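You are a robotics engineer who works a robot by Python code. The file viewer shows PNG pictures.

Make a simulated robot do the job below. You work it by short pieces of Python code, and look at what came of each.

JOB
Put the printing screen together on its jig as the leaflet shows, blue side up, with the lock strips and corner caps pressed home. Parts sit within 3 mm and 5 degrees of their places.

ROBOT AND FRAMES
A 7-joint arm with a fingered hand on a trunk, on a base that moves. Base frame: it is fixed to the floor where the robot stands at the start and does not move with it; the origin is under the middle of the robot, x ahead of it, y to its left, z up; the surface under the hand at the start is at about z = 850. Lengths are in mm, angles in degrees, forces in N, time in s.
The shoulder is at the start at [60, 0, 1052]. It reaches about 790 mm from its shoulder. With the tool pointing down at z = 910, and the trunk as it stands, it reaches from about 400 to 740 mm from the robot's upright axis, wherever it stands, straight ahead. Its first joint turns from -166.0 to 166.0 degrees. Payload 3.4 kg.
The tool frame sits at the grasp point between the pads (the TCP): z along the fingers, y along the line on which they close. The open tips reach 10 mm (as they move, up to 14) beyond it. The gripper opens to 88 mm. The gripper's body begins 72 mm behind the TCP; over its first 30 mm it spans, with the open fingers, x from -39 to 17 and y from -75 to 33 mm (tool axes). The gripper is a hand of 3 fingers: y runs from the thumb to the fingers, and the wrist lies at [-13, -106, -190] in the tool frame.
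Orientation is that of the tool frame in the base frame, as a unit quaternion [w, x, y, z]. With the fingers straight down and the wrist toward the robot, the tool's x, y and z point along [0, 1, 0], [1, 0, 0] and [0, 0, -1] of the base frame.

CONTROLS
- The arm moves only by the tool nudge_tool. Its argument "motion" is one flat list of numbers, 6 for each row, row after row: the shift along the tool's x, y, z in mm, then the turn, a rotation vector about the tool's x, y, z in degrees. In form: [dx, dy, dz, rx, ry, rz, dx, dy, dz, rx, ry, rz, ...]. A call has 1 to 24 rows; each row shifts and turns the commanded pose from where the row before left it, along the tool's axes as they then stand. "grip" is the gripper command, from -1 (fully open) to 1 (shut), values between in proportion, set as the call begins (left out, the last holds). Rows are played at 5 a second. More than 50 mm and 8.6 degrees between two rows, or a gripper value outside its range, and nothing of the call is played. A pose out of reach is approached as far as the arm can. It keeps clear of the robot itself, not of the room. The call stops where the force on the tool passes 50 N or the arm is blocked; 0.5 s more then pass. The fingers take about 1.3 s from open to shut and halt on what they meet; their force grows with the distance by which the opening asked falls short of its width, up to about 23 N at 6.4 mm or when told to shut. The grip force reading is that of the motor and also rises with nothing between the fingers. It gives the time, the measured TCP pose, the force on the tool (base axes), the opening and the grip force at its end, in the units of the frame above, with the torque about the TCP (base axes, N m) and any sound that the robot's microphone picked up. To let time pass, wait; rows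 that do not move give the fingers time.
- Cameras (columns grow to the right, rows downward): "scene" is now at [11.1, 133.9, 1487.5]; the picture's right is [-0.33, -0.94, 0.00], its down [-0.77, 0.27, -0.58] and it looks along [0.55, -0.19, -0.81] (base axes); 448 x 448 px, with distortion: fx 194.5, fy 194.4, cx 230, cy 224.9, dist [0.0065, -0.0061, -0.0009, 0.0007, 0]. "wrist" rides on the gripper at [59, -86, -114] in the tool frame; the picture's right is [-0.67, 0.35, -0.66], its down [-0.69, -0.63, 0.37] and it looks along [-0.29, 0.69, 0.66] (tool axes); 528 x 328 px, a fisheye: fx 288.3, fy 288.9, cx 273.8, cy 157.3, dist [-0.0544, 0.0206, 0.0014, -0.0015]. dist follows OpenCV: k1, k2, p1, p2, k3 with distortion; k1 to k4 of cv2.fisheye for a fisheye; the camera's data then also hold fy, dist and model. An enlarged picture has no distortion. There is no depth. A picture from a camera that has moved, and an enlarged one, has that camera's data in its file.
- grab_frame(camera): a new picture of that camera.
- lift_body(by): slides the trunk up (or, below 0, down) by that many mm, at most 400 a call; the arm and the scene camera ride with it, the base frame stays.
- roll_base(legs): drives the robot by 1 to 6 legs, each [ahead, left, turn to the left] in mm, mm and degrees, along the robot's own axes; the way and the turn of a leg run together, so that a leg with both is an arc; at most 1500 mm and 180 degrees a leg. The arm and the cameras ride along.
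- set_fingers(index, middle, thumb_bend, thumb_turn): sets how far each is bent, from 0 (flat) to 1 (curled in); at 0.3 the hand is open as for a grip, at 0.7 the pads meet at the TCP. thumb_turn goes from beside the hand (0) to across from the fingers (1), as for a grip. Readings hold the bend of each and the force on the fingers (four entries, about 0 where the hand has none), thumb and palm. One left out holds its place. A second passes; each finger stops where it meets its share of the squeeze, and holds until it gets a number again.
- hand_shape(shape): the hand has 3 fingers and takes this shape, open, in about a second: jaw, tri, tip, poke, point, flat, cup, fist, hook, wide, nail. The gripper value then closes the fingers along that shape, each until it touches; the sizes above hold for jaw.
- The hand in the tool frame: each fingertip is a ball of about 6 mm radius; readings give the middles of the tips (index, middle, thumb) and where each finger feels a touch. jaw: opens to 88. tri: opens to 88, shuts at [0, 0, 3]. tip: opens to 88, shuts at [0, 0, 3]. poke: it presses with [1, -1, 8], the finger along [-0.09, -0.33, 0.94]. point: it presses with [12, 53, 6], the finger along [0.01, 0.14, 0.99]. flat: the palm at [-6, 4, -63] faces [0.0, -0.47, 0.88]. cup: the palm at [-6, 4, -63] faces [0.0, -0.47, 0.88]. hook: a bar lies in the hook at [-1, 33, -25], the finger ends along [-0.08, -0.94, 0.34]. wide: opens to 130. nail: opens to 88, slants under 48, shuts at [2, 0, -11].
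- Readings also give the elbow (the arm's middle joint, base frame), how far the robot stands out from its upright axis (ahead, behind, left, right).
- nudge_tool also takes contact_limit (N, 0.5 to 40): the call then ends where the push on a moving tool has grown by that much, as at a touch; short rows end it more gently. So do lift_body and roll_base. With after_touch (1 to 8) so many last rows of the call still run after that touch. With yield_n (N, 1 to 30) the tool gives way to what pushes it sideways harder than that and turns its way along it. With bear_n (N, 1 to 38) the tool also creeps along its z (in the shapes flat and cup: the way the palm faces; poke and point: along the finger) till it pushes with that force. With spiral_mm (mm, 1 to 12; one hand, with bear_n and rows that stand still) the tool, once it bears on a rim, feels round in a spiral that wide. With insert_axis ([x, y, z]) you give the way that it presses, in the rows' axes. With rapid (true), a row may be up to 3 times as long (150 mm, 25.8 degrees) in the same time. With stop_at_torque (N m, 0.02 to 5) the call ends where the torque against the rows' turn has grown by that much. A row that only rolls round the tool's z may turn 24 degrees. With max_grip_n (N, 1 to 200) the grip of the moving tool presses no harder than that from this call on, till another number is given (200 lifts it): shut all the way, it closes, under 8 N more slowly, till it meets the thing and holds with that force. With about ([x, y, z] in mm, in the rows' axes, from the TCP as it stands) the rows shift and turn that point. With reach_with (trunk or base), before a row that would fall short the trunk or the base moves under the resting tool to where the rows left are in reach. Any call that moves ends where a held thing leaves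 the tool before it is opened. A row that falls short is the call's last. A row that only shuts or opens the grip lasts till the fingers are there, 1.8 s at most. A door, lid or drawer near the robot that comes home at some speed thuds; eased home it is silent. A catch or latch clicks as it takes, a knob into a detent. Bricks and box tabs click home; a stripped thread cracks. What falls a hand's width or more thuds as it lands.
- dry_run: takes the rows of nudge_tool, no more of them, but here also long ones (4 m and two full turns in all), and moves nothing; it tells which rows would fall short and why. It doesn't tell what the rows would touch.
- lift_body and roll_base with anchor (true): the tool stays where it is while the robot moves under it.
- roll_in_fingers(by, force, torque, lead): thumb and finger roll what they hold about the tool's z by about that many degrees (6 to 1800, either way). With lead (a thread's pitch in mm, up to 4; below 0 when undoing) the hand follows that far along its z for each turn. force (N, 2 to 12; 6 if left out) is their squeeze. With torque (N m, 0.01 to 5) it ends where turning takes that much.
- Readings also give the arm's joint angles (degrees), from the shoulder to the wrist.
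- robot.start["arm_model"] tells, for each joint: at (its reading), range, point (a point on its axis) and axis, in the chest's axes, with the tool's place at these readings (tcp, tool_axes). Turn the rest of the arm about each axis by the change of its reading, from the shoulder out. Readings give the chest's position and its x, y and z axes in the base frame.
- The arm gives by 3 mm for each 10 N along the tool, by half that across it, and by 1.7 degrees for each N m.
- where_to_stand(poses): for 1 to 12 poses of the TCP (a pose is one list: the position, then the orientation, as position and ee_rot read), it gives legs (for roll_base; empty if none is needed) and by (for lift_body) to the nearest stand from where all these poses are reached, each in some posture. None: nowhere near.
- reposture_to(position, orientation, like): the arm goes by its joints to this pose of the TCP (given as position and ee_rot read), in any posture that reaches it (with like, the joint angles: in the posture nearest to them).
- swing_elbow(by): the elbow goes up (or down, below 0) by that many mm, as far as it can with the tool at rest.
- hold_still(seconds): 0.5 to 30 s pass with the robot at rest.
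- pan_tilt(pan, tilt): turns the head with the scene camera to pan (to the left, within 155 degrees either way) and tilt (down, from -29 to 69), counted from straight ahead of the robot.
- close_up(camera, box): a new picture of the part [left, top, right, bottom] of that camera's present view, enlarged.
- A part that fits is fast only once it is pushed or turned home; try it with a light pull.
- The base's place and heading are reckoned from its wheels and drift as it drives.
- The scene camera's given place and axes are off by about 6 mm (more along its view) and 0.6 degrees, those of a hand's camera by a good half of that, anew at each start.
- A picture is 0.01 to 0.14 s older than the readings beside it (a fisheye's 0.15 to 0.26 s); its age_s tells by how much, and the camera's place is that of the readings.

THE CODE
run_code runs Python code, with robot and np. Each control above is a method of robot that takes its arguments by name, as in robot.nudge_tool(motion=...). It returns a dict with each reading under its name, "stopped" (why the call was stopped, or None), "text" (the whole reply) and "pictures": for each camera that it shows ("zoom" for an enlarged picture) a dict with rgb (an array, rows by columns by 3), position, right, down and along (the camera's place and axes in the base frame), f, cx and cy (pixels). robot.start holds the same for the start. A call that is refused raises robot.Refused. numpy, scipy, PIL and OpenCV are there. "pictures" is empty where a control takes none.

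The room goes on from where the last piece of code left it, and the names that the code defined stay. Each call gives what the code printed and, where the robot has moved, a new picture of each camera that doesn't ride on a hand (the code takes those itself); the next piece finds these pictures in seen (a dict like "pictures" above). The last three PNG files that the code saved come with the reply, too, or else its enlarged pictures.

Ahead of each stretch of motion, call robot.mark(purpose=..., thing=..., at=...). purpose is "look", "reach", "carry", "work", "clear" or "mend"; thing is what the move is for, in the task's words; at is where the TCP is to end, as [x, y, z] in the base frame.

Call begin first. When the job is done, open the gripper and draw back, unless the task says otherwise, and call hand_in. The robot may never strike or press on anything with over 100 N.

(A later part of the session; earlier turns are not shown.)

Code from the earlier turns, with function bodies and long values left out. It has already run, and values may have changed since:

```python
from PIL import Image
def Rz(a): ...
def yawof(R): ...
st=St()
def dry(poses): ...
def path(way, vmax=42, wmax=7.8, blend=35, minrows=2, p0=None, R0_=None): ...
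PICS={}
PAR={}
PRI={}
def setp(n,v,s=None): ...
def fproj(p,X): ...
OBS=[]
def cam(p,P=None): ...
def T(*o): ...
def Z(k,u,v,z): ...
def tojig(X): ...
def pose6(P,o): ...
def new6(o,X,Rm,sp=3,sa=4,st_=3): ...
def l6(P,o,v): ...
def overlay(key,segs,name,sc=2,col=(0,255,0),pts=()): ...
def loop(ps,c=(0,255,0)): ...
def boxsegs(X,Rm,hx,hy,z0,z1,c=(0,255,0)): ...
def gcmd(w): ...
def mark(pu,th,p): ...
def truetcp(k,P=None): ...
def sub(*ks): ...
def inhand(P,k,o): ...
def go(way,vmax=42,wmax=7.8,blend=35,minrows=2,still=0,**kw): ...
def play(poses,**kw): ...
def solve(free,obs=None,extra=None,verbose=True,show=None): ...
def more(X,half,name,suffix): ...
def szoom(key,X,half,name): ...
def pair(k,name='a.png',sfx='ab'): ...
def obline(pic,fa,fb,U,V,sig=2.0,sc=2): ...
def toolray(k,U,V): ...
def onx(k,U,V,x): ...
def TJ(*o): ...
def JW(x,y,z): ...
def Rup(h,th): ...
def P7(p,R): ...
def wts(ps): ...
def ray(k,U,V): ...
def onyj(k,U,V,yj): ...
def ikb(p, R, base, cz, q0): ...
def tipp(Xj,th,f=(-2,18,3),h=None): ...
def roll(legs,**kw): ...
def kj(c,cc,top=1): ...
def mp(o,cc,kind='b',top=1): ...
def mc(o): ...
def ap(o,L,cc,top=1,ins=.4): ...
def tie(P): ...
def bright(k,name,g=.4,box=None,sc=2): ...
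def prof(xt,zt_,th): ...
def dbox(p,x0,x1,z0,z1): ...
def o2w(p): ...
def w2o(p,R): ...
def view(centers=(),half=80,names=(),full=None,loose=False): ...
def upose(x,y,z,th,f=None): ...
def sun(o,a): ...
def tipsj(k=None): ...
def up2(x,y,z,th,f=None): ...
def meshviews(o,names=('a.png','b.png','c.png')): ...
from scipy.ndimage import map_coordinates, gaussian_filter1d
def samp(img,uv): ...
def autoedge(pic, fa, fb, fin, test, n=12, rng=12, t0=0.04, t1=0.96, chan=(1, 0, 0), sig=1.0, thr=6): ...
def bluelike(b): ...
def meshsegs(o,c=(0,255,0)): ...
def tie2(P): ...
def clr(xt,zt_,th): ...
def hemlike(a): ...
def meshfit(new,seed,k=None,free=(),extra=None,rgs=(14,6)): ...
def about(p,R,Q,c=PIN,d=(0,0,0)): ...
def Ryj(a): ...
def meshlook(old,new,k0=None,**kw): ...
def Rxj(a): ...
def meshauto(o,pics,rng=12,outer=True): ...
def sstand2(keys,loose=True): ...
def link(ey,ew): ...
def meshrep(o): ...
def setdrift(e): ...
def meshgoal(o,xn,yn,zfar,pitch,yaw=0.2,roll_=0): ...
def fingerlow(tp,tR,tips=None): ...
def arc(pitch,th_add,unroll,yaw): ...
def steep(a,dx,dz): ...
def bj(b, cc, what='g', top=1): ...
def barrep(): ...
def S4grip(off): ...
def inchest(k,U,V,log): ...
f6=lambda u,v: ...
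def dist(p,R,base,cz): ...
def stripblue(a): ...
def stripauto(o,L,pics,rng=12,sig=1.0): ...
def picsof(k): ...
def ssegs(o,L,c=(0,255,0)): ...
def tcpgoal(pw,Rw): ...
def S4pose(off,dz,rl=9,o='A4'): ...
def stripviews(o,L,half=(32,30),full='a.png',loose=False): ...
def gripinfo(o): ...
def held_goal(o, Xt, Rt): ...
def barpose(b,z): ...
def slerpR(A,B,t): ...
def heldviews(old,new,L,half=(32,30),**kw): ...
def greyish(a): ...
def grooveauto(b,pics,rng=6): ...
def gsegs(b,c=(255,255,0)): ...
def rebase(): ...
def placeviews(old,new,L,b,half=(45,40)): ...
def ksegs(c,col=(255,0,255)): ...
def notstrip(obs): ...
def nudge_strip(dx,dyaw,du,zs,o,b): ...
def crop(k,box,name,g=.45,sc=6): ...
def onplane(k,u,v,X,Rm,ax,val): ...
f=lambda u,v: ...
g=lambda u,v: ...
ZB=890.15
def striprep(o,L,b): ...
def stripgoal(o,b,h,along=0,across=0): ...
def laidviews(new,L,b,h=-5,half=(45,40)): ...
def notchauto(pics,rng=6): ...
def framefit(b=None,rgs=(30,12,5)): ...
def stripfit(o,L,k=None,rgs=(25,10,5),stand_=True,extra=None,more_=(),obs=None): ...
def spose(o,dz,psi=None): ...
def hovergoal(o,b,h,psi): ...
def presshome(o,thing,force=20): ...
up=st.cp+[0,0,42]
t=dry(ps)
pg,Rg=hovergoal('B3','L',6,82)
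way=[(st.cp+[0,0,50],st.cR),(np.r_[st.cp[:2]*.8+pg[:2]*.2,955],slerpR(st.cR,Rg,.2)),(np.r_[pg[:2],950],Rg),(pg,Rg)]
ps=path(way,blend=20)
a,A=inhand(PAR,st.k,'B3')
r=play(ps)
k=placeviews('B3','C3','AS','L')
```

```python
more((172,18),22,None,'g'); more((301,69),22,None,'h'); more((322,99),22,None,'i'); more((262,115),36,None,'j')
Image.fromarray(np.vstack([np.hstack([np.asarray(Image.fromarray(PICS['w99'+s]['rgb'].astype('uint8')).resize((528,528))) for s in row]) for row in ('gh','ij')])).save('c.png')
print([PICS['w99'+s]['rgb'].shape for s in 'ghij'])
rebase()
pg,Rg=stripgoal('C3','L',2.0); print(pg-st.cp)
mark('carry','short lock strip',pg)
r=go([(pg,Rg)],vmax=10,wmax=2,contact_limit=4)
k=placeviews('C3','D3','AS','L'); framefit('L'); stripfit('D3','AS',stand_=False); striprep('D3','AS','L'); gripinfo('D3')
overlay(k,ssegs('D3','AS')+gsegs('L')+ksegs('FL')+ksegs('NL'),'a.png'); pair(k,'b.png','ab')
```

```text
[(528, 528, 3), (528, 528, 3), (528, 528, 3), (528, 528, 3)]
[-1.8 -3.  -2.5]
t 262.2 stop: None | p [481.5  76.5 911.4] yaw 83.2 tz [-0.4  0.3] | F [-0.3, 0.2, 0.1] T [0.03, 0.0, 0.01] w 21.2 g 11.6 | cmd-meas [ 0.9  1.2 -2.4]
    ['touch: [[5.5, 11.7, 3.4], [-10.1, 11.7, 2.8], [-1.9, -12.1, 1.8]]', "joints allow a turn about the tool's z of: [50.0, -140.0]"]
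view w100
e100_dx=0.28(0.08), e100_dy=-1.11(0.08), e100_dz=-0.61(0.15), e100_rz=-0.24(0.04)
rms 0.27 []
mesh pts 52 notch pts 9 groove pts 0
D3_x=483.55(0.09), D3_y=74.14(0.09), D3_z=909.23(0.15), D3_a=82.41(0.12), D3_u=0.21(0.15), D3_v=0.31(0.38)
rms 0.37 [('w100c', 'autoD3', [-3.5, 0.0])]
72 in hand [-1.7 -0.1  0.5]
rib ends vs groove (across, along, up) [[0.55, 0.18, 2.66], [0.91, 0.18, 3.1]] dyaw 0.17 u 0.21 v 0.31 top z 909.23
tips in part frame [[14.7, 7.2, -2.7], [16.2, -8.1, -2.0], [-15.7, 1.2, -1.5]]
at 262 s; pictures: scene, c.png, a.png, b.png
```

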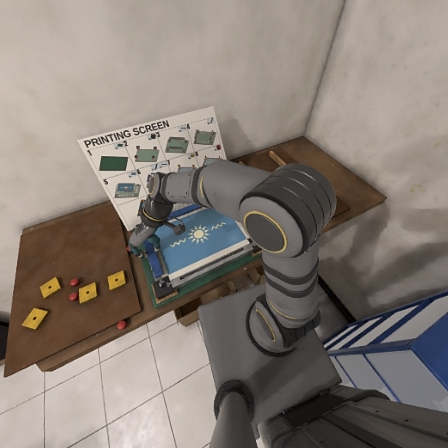

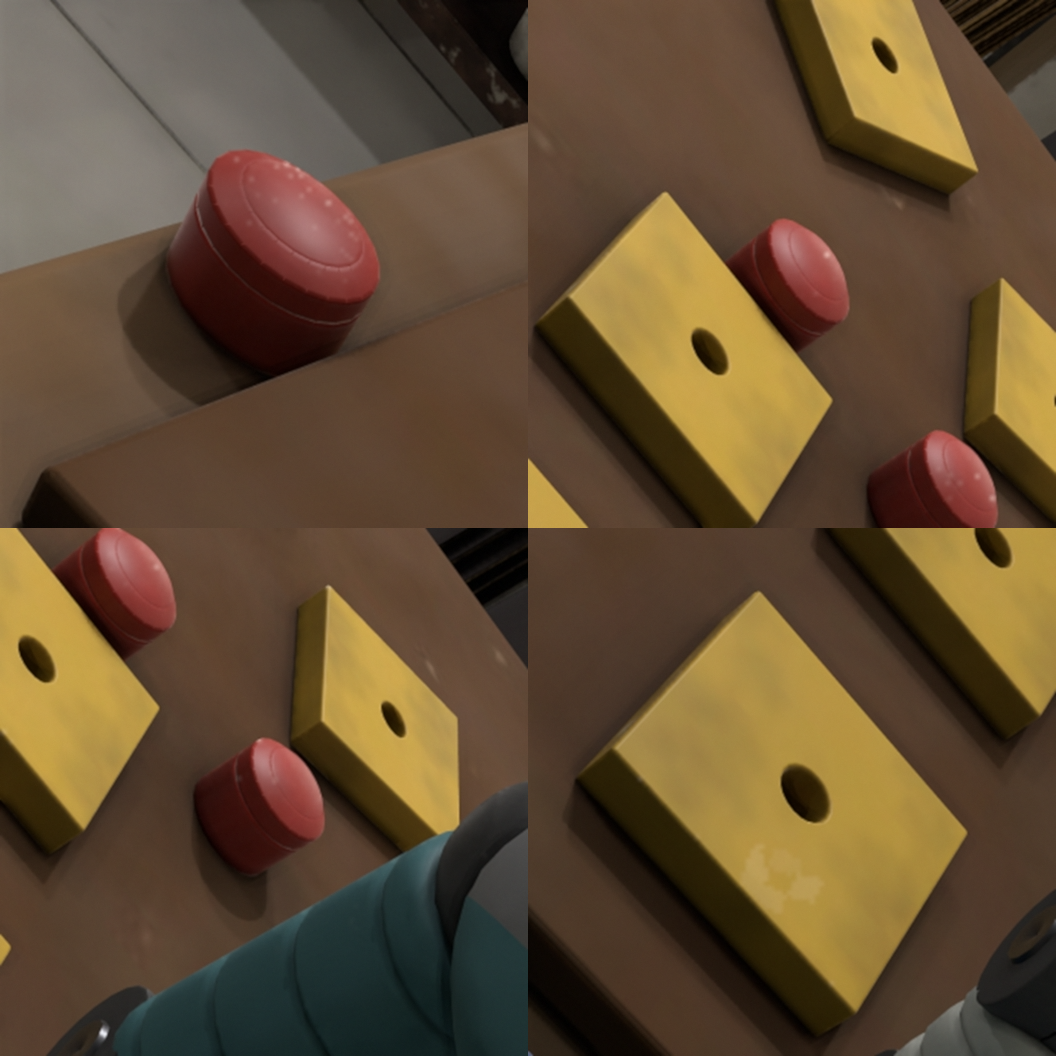

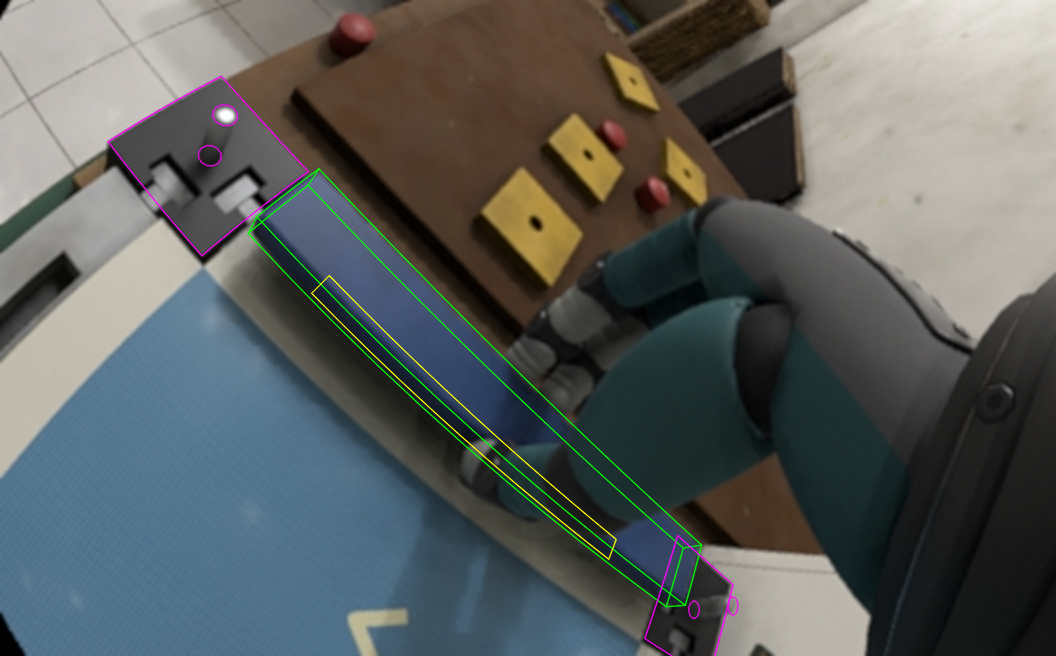

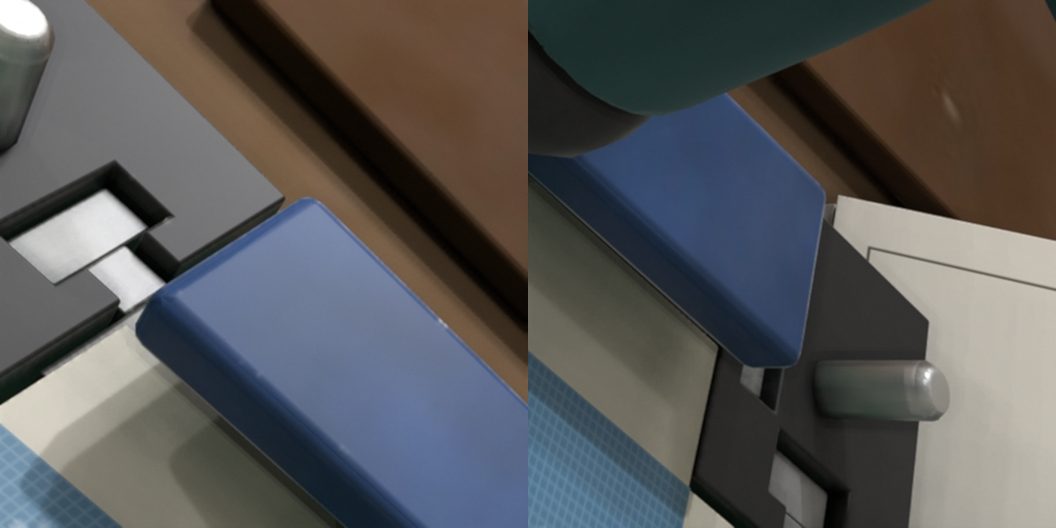

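```python
rebase()
Xb,Rb=barpose('L',ZB)
p1=st.cp+Rb@[-0.7,-0.1,-1.3]; R1=Rz(-0.1)@st.cR; p2=p1+[0,0,-5.3]
mark('carry','short lock strip',p2)
r=play([(p1,R1)]+[(p1+(p2-p1)*t,R1) for t in (.25,.5,.75,1)],contact_limit=4)
k=placeviews('D3','E3','AS','L'); framefit(None); stripfit('E3','AS',stand_=False); striprep('E3','AS','L'); gripinfo('E3'); print(r['finger forces'])
overlay(k,ssegs('E3','AS')+gsegs('L')+ksegs('FL')+ksegs('NL'),'a.png'); pair(k,'b.png','ab')
```

```text
t 263.6 stop: None | p [482.9  77.  903.6] yaw 83.2 tz [-0.4  0.4] | F [-0.5, 1.2, -0.6] T [0.0, 0.01, -0.05] w 21.2 g 11.8 | cmd-meas [-0.3  0.9 -0.5]
    ['touch: [[5.6, 11.4, 2.9], [-10.2, 12.3, 3.6], [-1.5, -12.2, 2.2]]', "joints allow a turn about the tool's z of: [50.0, -140.0]"]
view w101
e101_dx=-0.51(0.08), e101_dy=-1.68(0.07), e101_dz=0.83(0.14), e101_rz=-0.32(0.04)
rms 0.22 []
mesh pts 57 notch pts 9 groove pts 0
E3_x=483.75(0.08), E3_y=74.55(0.08), E3_z=903.76(0.13), E3_a=82.92(0.11), E3_u=-1.09(0.14), E3_v=0.39(0.32)
rms 0.41 [('w101c', 'autoE3', [-4.5, 0.0])]
71 in hand [-2.1 -0.3  0.3]
rib ends vs groove (across, along, up) [[-0.42, 0.67, -1.44], [1.04, 0.71, -3.74]] dyaw 0.68 u -1.09 v 0.39 top z 903.76
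tips in part frame [[14.9, 7.5, -2.7], [16.3, -7.8, -2.3], [-15.5, 1.9, -1.6]]
[6.6, 3.7, 0.0, 0.0, 10.2, 0.1]
at 264 s; pictures: scene, a.png, b.png
```

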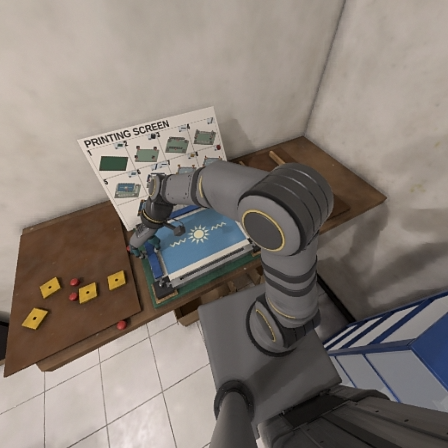

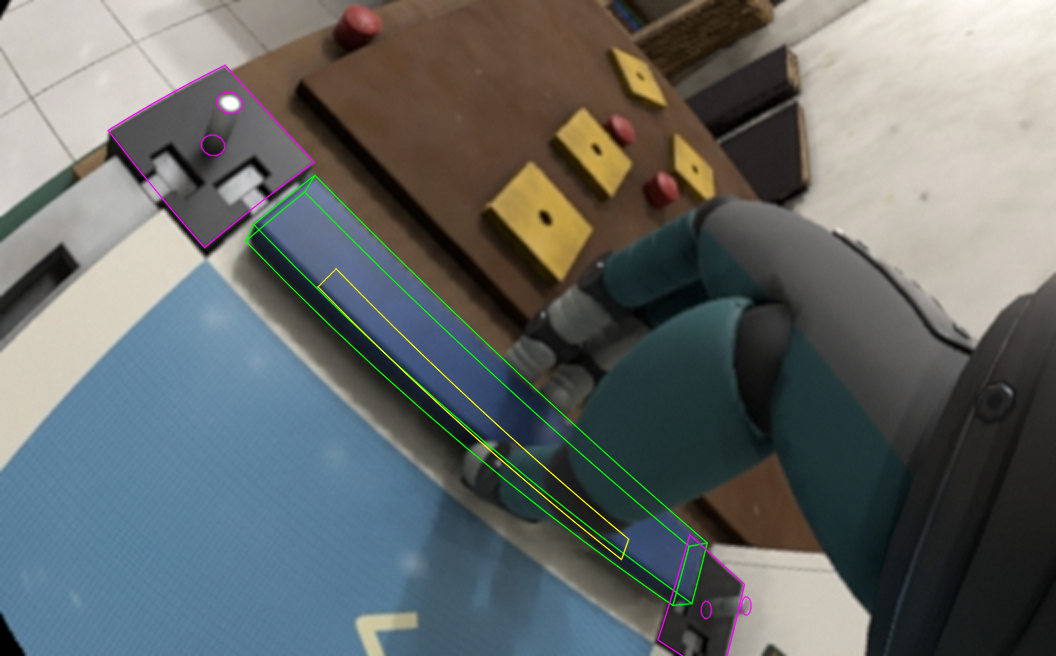

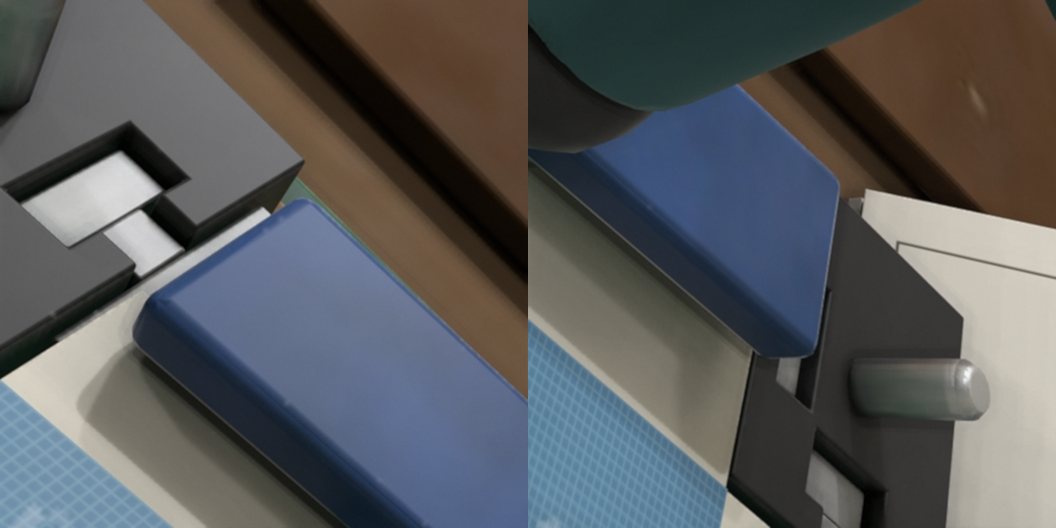

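```python
rebase()
p1=st.cp+Rb@[0.3,-0.6,0]; R1=Rz(-0.55)@st.cR
r=play([(p1,R1),(p1+[0,0,-1.0],R1)],contact_limit=4)
k=placeviews('E3','F3','AS','L'); framefit(None); stripfit('F3','AS',stand_=False); striprep('F3','AS','L'); gripinfo('F3'); print(r['finger forces'])
pair(k,'b.png','ab')
```

```text
t 264.3 stop: None | p [480.9  75.8 904.3] yaw 82.8 tz [-0.4  0.3] | F [0.4, 0.2, 0.2] T [0.03, 0.04, 0.01] w 20.3 g 11.6 | cmd-meas [ 0.8  1.8 -1.2]
    ['touch: [[5.1, 11.9, 2.6], [-10.5, 11.2, 2.2], [-0.6, -12.0, 1.7]]', "joints allow a turn about the tool's z of: [40.0, -140.0]"]
view w102
e102_dx=0.21(0.07), e102_dy=-0.48(0.07), e102_dz=-0.96(0.14), e102_rz=-0.31(0.04)
rms 0.24 []
mesh pts 56 notch pts 9 groove pts 0
F3_x=483.11(0.07), F3_y=74.31(0.09), F3_z=902.11(0.13), F3_a=82.73(0.11), F3_u=0.21(0.13), F3_v=0.17(0.31)
rms 0.41 [('w102c', 'autoF3', [-4.2, 0.0])]
69 in hand [-2.1 -0.3  0.4]
rib ends vs groove (across, along, up) [[0.05, -0.28, -4.46], [1.1, -0.28, -4.02]] dyaw 0.49 u 0.21 v 0.17 top z 902.11
tips in part frame [[14.9, 7.4, -2.8], [16.3, -7.9, -2.1], [-15.5, 1.9, -1.5]]
[6.7, 3.8, 0.0, 0.0, 10.3, 0.0]
at 264 s; pictures: scene, a.png, b.png
```

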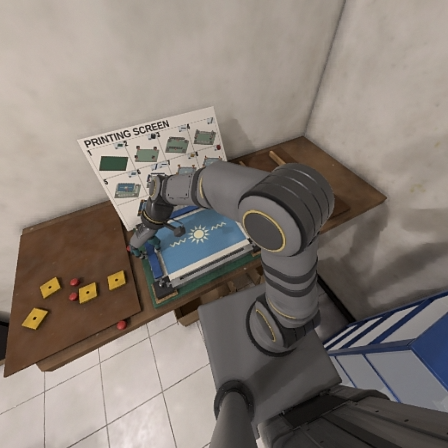

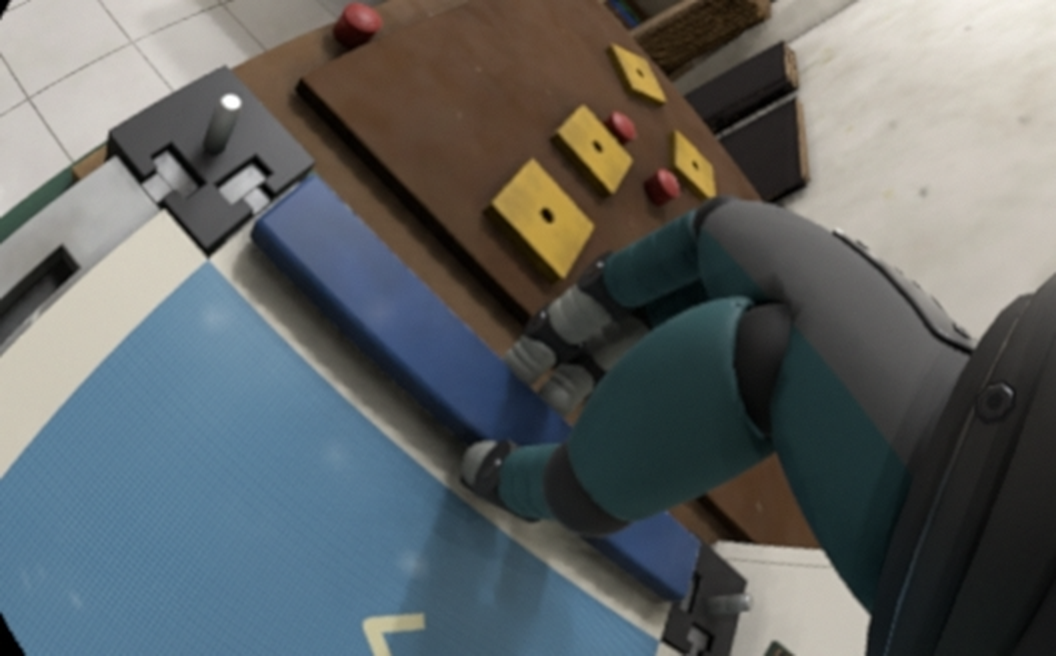

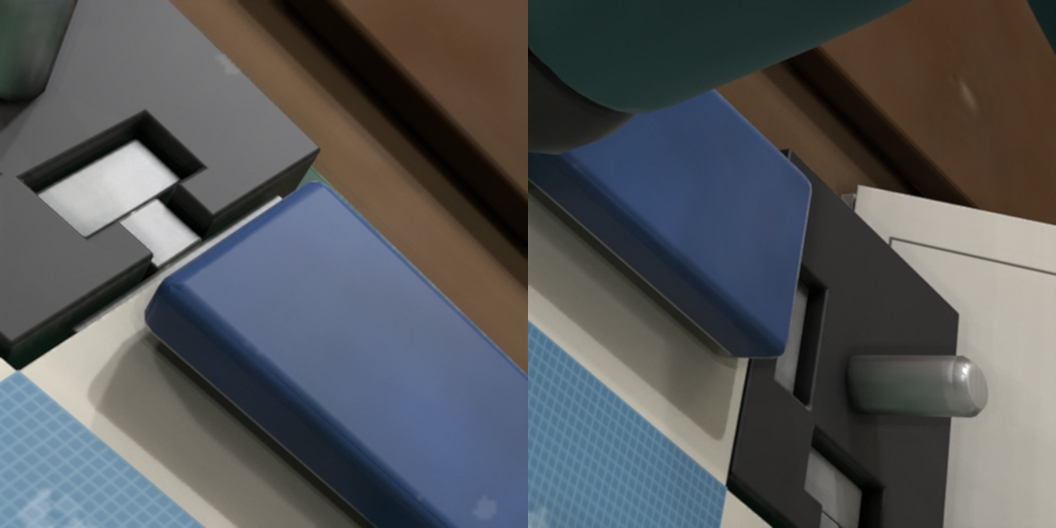

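```python
r=presshome('F3','short lock strip'); print(r['finger forces'],r['touch'])
k=laidviews('G3','AS','L',h=-6)
```

```text
t 265.1 stop: None | p [480.6  77.2 903.4] yaw 82.8 tz [-0.4  0.3] | F [0.9, 0.5, -0.5] T [0.01, 0.0, -0.04] w 23.9 g 0.1 | cmd-meas [1.1 0.4 0.7]
    ["joints allow a turn about the tool's z of: [50.0, -140.0]"]
t 266.4 stop: None | p [481.1  79.5 922.3] yaw 82.8 tz [-0.3  0.3] | F [0.6, 0.9, -0.2] T [-0.03, -0.01, 0.01] w 31.6 g 0.1 | cmd-meas [ 1.1  0.8 -1.2]
    ["joints allow a turn about the tool's z of: [50.0, -140.0]"]
t 268.4 stop: None | p [481.   79.5 922.1] yaw 82.8 tz [-0.3  0.3] | F [0.2, 0.5, -0.2] T [-0.01, 0.01, 0.03] w 0.0 g 11.9 | cmd-meas [ 1.2  0.8 -1. ]
    ['mean force: [0.17, 0.15, 0.08]', "joints allow a turn about the tool's z of: [50.0, -140.0]"]
t 269.2 stop: None | p [481.1  78.1 916. ] yaw 82.8 tz [-0.4  0.3] | F [1.4, 0.6, 0.0] T [-0.06, -0.02, -0.03] w 0.0 g 12.0 | cmd-meas [ 1.1  2.2 -1.9]
    ["joints allow a turn about the tool's z of: [50.0, -140.0]"]
t 270.9 stop: None | p [482.5  80.2 910.6] yaw 82.8 tz [0.  0.5] | F [1.6, 1.0, 19.6] T [-0.04, -0.08, -0.01] w 0.0 g 11.1 | cmd-meas [-0.3  0.1  3.5]
    ['mean force: [0.77, 0.53, 14.56]', 'touch: [-, [-6.4, 2.2, 5.5], -]', "joints allow a turn about the tool's z of: [40.0, -140.0]", 'heard: snap']
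[0.0, 18.1, 0.0, 0.1, 0.0, 0.1] [None, [-6.4, 2.2, 5.5], None]
view w103
e103_dx=-0.57(0.04), e103_dy=-2.23(0.05), e103_dz=-0.71(0.09), e103_rz=-0.31(0.03)
rms 0.32 []
mesh pts 79 notch pts 21 groove pts 0
G3_x=483.45(0.09), G3_y=74.53(0.15), G3_z=900.69(0.20), G3_a=-97.27(0.15), G3_u=-0.10(0.20), G3_v=-0.36(0.36)
rms 0.37 [('w103', 'autoG3', [3.5, 0.0])]
56 in hand [-1.7 -3.7  8.8]
rib ends vs groove (across, along, up) [[-0.16, 0.06, -5.76], [0.89, 0.06, -5.56]] dyaw 0.50 u -0.10 v -0.36 top z 900.69
at 271 s; pictures: scene, a.png, b.png
```

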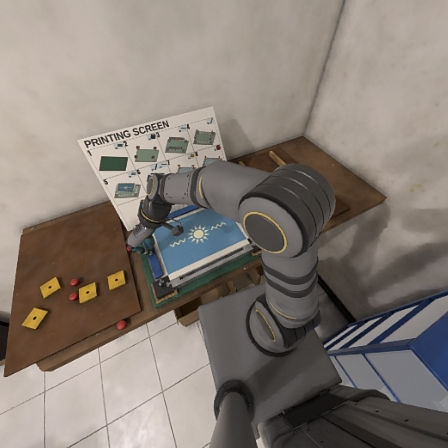

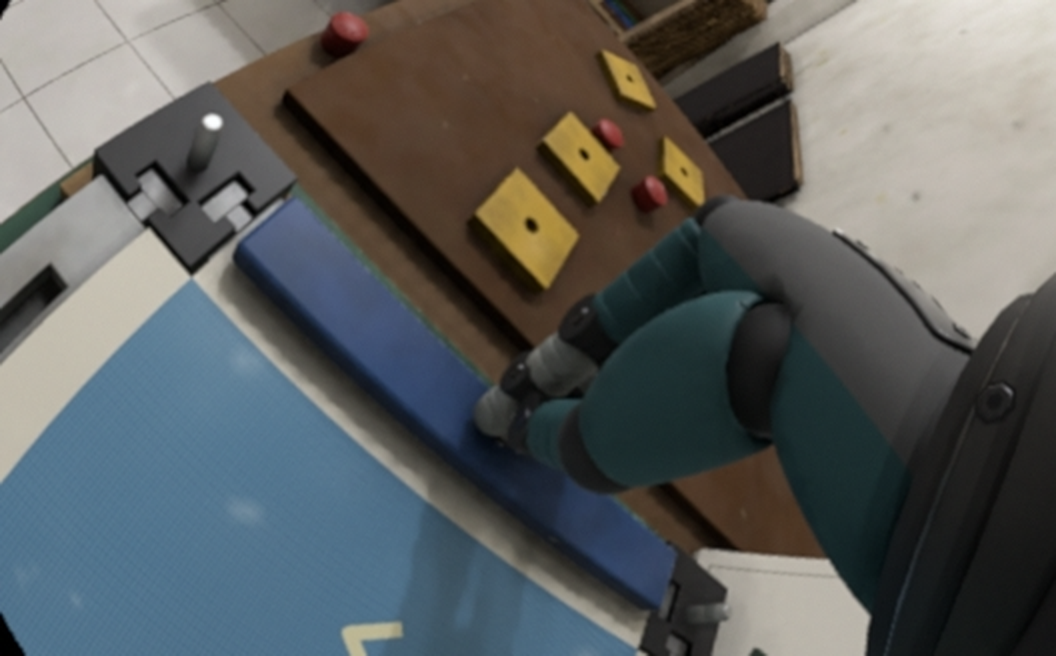

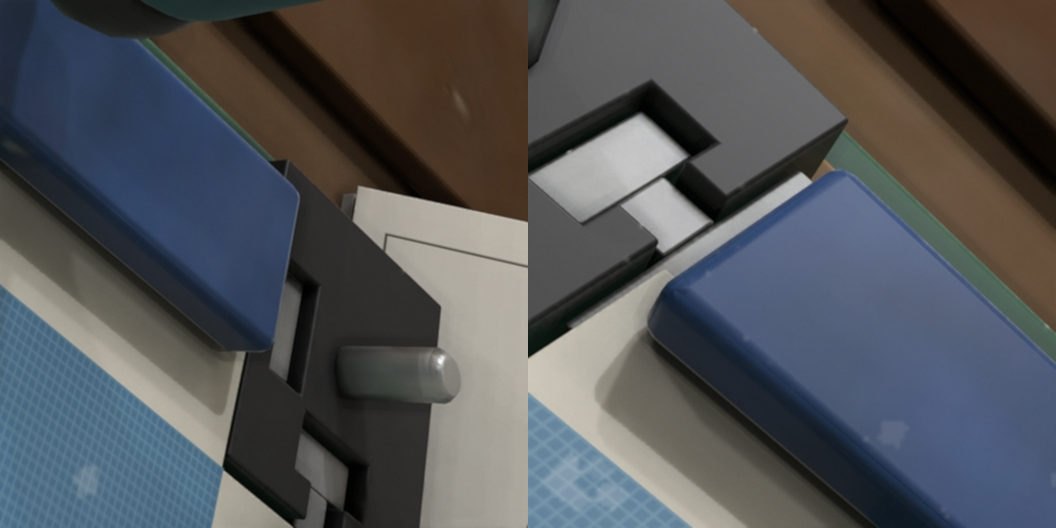

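```python
szoom('s271a',[570,125,858],16,'a.png'); szoom('s271b',[520,300,865],30,'b.png'); szoom('s271c',[360,220,858],16,'c.png')
```

```text
at 271 s; pictures: a.png, b.png, c.png
```

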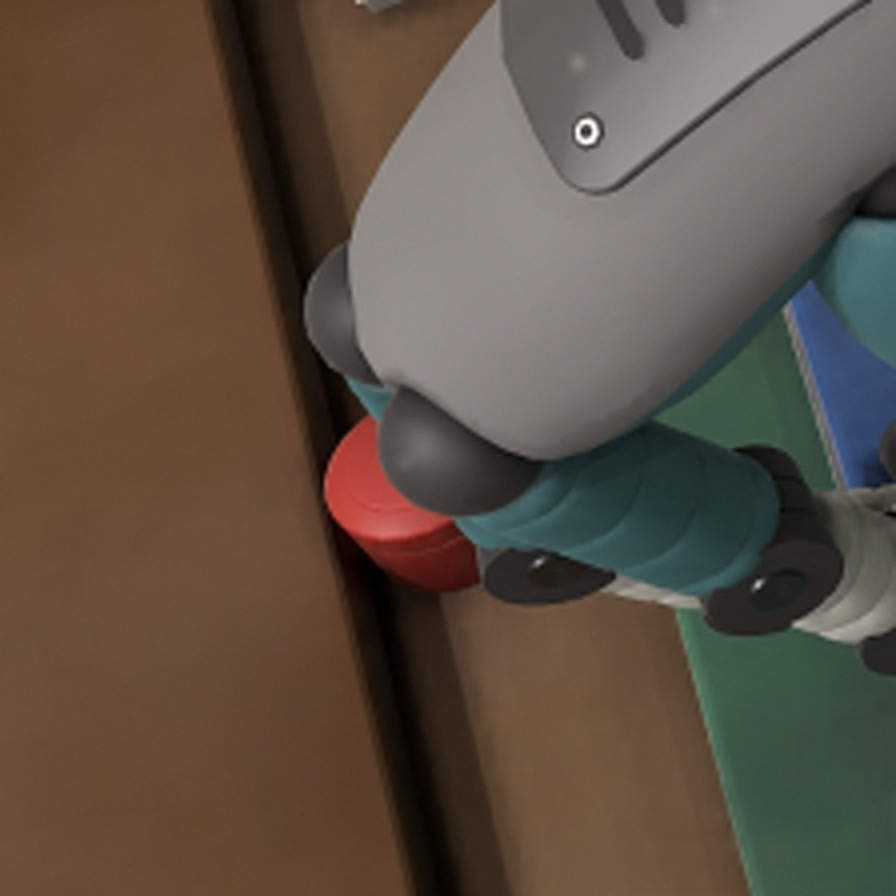

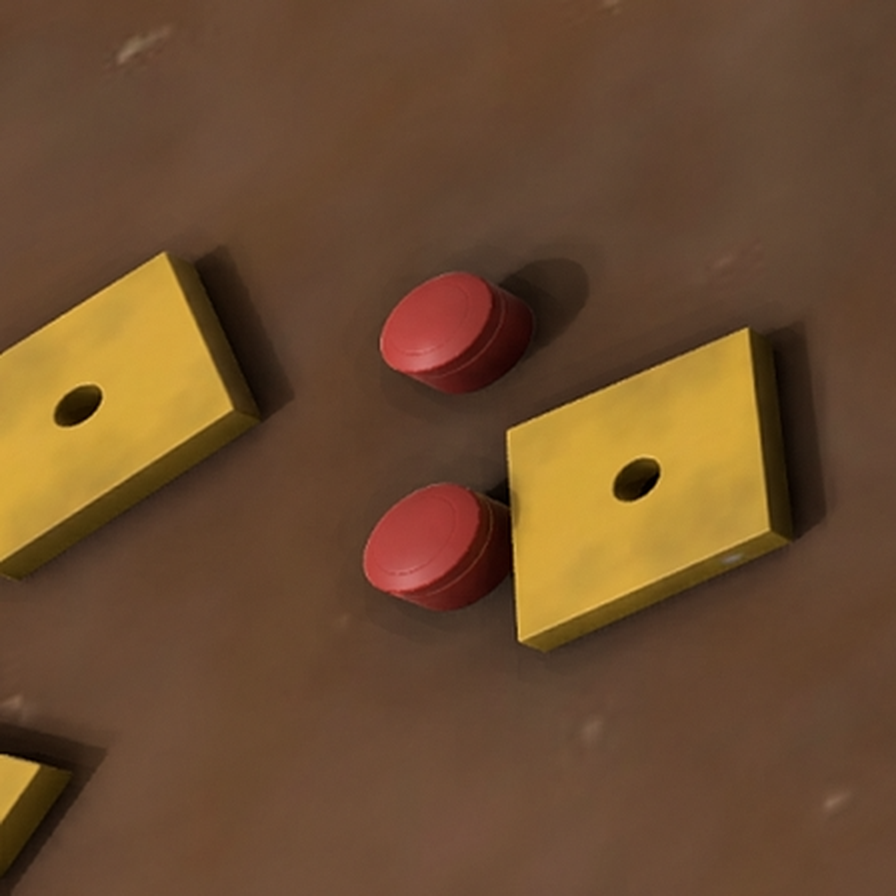

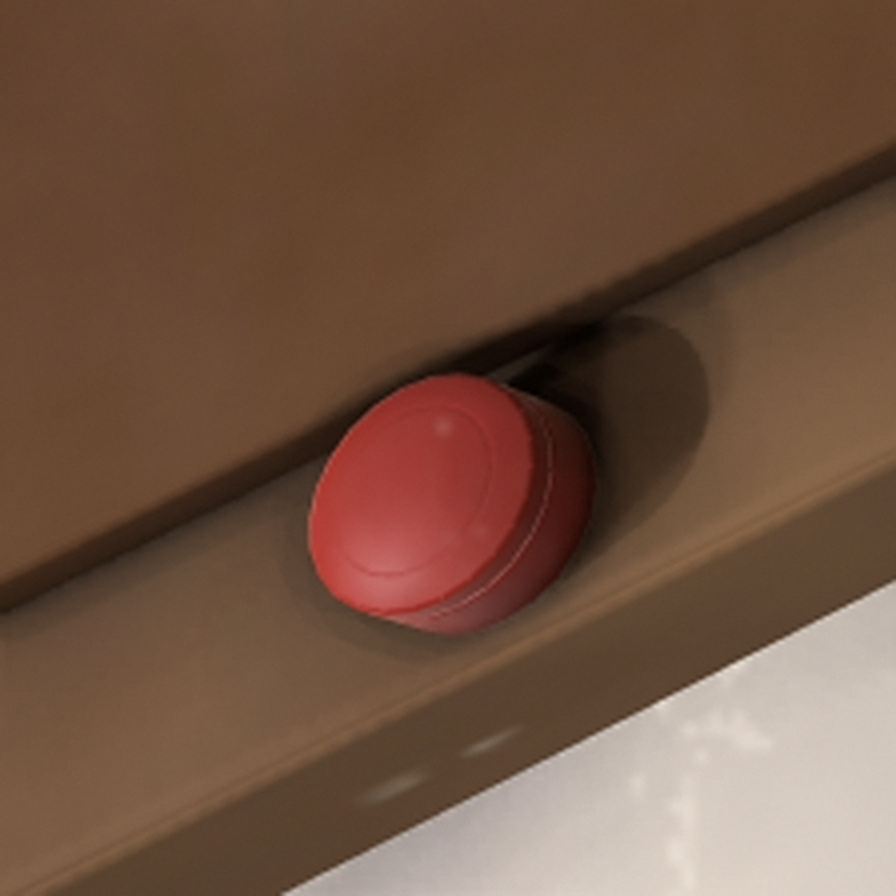

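```python
from scipy.spatial import ConvexHull
def fred(c): return np.clip((c[...,0]-c[...,1])-1.5*np.maximum(c[...,1]-c[...,2],0),0,None)/(c[...,0]+25)*100
def fyel(c): return np.clip((c[...,1]-c[...,2])-.9*np.abs(c[...,0]-c[...,1]),0,None)/(c[...,1]+25)*100
_an=np.linspace(0,2*np.pi,49)[:-1]; _ci=np.c_[np.cos(_an),np.sin(_an)]
def caploc(P):
    r,h=P['CR'],P['CH']; pr=[(r,-h+.5),(r-.5,-h),(r,-1.3),(r-.7,-.6),(r*.7,-.2)]
    return np.vstack([np.c_[_ci*a,np.full(48,z)] for a,z in pr])
def plateloc(P):
    a,t,c=P['pa']/2,P['pt'],.35; out=[]
    for sx in(1,-1):
        for sy in(1,-1):
            for z,sz in((0,-1),(-t,1)): out+=[[sx*a,sy*(a-c),z+sz*c],[sx*(a-c),sy*a,z+sz*c],[sx*(a-c),sy*(a-c),z]]
    return np.array(out)
def silauto(o,locf,feat,pics,rng=12,n=40,lo=18,sig=1.0):
    cnt=0
    for pic in pics:
        OBS[:]=[x for x in OBS if not(x[0]==pic and x[5]=='auto'+o)]
        p=PICS[pic]; img=np.asarray(p['rgb']).astype(float); H,W=img.shape[:2]; c=cam(p); fe=p.get('dist') is not None
        X=l6(PAR,o,locf(PAR))
        if ((X-c['position'])@c['along']).min()<5: continue
        uv=fproj(c,X); hv=ConvexHull(uv).vertices; cen=uv[hv].mean(0)
        seg=np.linalg.norm(uv[np.roll(hv,-1)]-uv[hv],axis=1); cs=np.r_[0,np.cumsum(seg)]; r_=max(3,rng/3) if fe else rng
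        m=int(min(n,cs[-1]/7))
        for s0 in (np.arange(m)+.5)/m*cs[-1]:
            i=np.searchsorted(cs,s0)-1; t=(s0-cs[i])/seg[i]; a,b=hv[i],hv[(i+1)%len(hv)]
            if locf is plateloc and (seg[i]<10 or min(t,1-t)*seg[i]<4): continue
            Xm=X[a]*(1-t)+X[b]*t; q=fproj(c,np.array([Xm,Xm+(X[b]-X[a])*.02])); d=q[1]-q[0]; d/=np.linalg.norm(d); q=q[0]
            nn=np.array([-d[1],d[0]]); nn*=np.sign(nn@(cen-q))
            if not(8<q[0]<W-8 and 8<q[1]<H-8): continue
            s=np.arange(-r_-5,r_+5.01,.25); g=q+s[:,None,None]*nn+np.arange(-2,3)[None,:,None]*d
            col=samp(img,g).mean(1); f=feat(col); gr=gaussian_filter1d(f,3,order=1)*4
            cand=[j for j in range(20,len(s)-20) if gr[j]>=gr[j-1] and gr[j]>gr[j+1] and f[j+14]>lo and f[j-14]<lo*.6]
            if not cand: continue
            j=max(cand,key=lambda j:gr[j]/(1+(s[j]/r_)**2))
            ci,co=col[j+13],col[j-13]; al=((col[j-13:j+14]-co)@(ci-co))/((ci-co)@(ci-co)); kx=np.where((al[:-1]<.5)&(al[1:]>=.5))[0]
            if len(kx)==0: continue
            kx=kx[np.argmin(abs(kx-13))]; sj=s[j-13+kx]+.25*(.5-al[kx])/(al[kx+1]-al[kx]); u=q+sj*nn
            OBS.append((pic,(lambda P,a=a,b=b,t=t:(lambda L:l6(P,o,L[a]*(1-t)+L[b]*t))(LOC(locf,P))),u[0],u[1],(.7 if fe else 1.0)*sig,'auto'+o,nn)); cnt+=1
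    return cnt
_LC={}
def LOC(f,P):
    key=(f.__name__,P['CR'],P['CH']) if f is caploc else (f.__name__,P['pa'],P['pt'])
    if key not in _LC:
        if len(_LC)>200:_LC.clear()
        _LC[key]=f(P)
    return _LC[key]
def capsegs(o,col=(0,255,0)):
    s=[]
    for z in(-1,-PAR['CH']): s+=loop(list(l6(PAR,o,np.c_[_ci[::3]*PAR['CR'],np.full(16,z)])),col)
    return s
def platesegs(o,col=(0,255,0)): return boxsegs(*pose6(PAR,o),PAR['pa']/2,PAR['pa']/2,-PAR['pt'],0,col)+loop(list(l6(PAR,o,np.c_[_ci[::3]*4.2,np.zeros(16)])),col)
setp('CR',10.5,2); setp('CH',15,3)
Sk=['s271a','s271b','s271c']; SS,es=sstand2(Sk,loose=False)
print('c1',T(('w99g',2*298,2*225),('s271c',420,492)))
print('c2',T(('w99h',2*(808-528),2*268),('s271b',422,537)))
print('c3',T(('w99i',2*286,2*(788-528)),('s271b',436,322)))
print('c4',Z('s271a',395,475,864))
```

```text
c1 (array([358.8, 220.6, 861.6]), [0.08126280986584622, 0.08126280986599443])
c2 (array([502.6, 303.5, 871.1]), [0.32959069210835323, 0.3295906921084463])
c3 (array([545.8, 293.6, 870.7]), [0.30555505241900055, 0.30555505241917846])
c4 [566.7 128.4 864. ]
at 271 s; pictures: none, as the robot has not moved
```

```python
for o,X in (('c1',[358.8,220.6,861.6]),('c2',[502.6,303.5,871.1]),('c3',[545.8,293.6,870.7]),('c4',[565,127,861.6])): new6(o,X,np.eye(3),sp=4,sa=1,st_=.01)
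for i in '1234': new6('q'+i,[PAR['p%s_x'%i],PAR['p%s_y'%i],PAR['zt']+PAR['pt']],Rz(PAR['p%s_a'%i]),sp=3,sa=2,st_=.01)
setp('CH',12.5,3); PRI['pa']=(43.82,.5); PRI['pt']=(7.34,.5)
pics=['w99g','w99h','w99i','w99j']+Sk
S99=['e99_d'+a for a in 'xyz']+['e99_r'+a for a in 'xyz']
ext=lambda P:[(P['c2_z']-P['CH']-P['zt'])/.2,(P['c3_z']-P['CH']-P['zt'])/.2,(P['c4_z']-P['c1_z'])/.2]+[(P['q%s_z'%i]-P['pt']-P['zt'])/.2 for i in '1234']
for rg in (30,15,6):
    n=[silauto(o,caploc,fred,pics,rg) for o in ('c1','c2','c3','c4')]+[silauto('q'+i,plateloc,fyel,pics,rg) for i in '1234']
    solve(SS+S99+['CR','CH','pa','pt']+[o+'_'+a for o in('c1','c2','c3','c4') for a in 'xyz']+['q%s_%s'%(i,a) for i in '1234' for a in 'xyza'],sub('w99',*Sk),extra=ext,verbose=rg==6)
print(n)
sg=sum([capsegs(o) for o in('c1','c2','c3','c4')]+[platesegs('q'+i) for i in '1234'],[])
overlay('s271b',sg,'a.png'); overlay('w99j',platesegs('q1'),'b.png'); overlay('w99g',capsegs('c1'),'c.png')
```

```text
es104_dx=-0.44(0.59), es104_dy=-2.32(0.22), es104_dz=-1.72(0.87), e99_dx=0.05(0.03), e99_dy=-1.34(0.03), e99_dz=-0.78(0.05), CR=9.81(0.02), CH=14.72(0.06), pa=43.69(0.08), pt=7.80(0.07), c1_x=358.82(0.13), c1_y=220.49(0.36), c1_z=863.10(0.21), c2_x=502.73(0.16), c2_y=303.53(0.43), c2_z=872.69(0.15), c3_x=545.49(0.21), c3_y=293.01(0.42), c3_z=872.87(0.15), c4_x=568.27(0.39), c4_y=126.84(0.27), c4_z=863.11(0.29), q1_x=482.97(0.11), q1_y=193.09(0.27), q1_z=866.45(0.18), q1_a=-8.00(0.13), q2_x=494.00(0.15), q2_y=270.30(0.37), q2_z=866.39(0.13), q2_a=-8.12(0.14), q3_x=572.36(0.26), q3_y=355.37(0.54), q3_z=866.61(0.19), q3_a=8.81(0.25), q4_x=504.58(0.23), q4_y=400.71(0.67), q4_z=866.40(0.19), q4_a=42.68(0.39)
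rms 0.6 [('w99c', 'autoC3', [-3.7, 0.0]), ('w99g', 'autoc1', [-4.9, 0.0]), ('w99g', 'autoc1', [-3.8, 0.0]), ('w99h', 'autoq2', [-4.0, 0.0]), ('w99h', 'autoq3', [3.5, 0.0]), ('s271b', 'autoc2', [-4.0, 0.0]), ('s271b', 'autoc2', [-4.6, 0.0]), ('s271b', 'autoq2', [-8.6, 0.0]), ('s271a', 'autoc4', [6.0, 0.0]), ('w99j', 'autoq2', [-2.9, 0.0])]
[73, 73, 95, 16, 35, 95, 73, 28]
at 271 s; pictures: a.png, b.png, c.png
```

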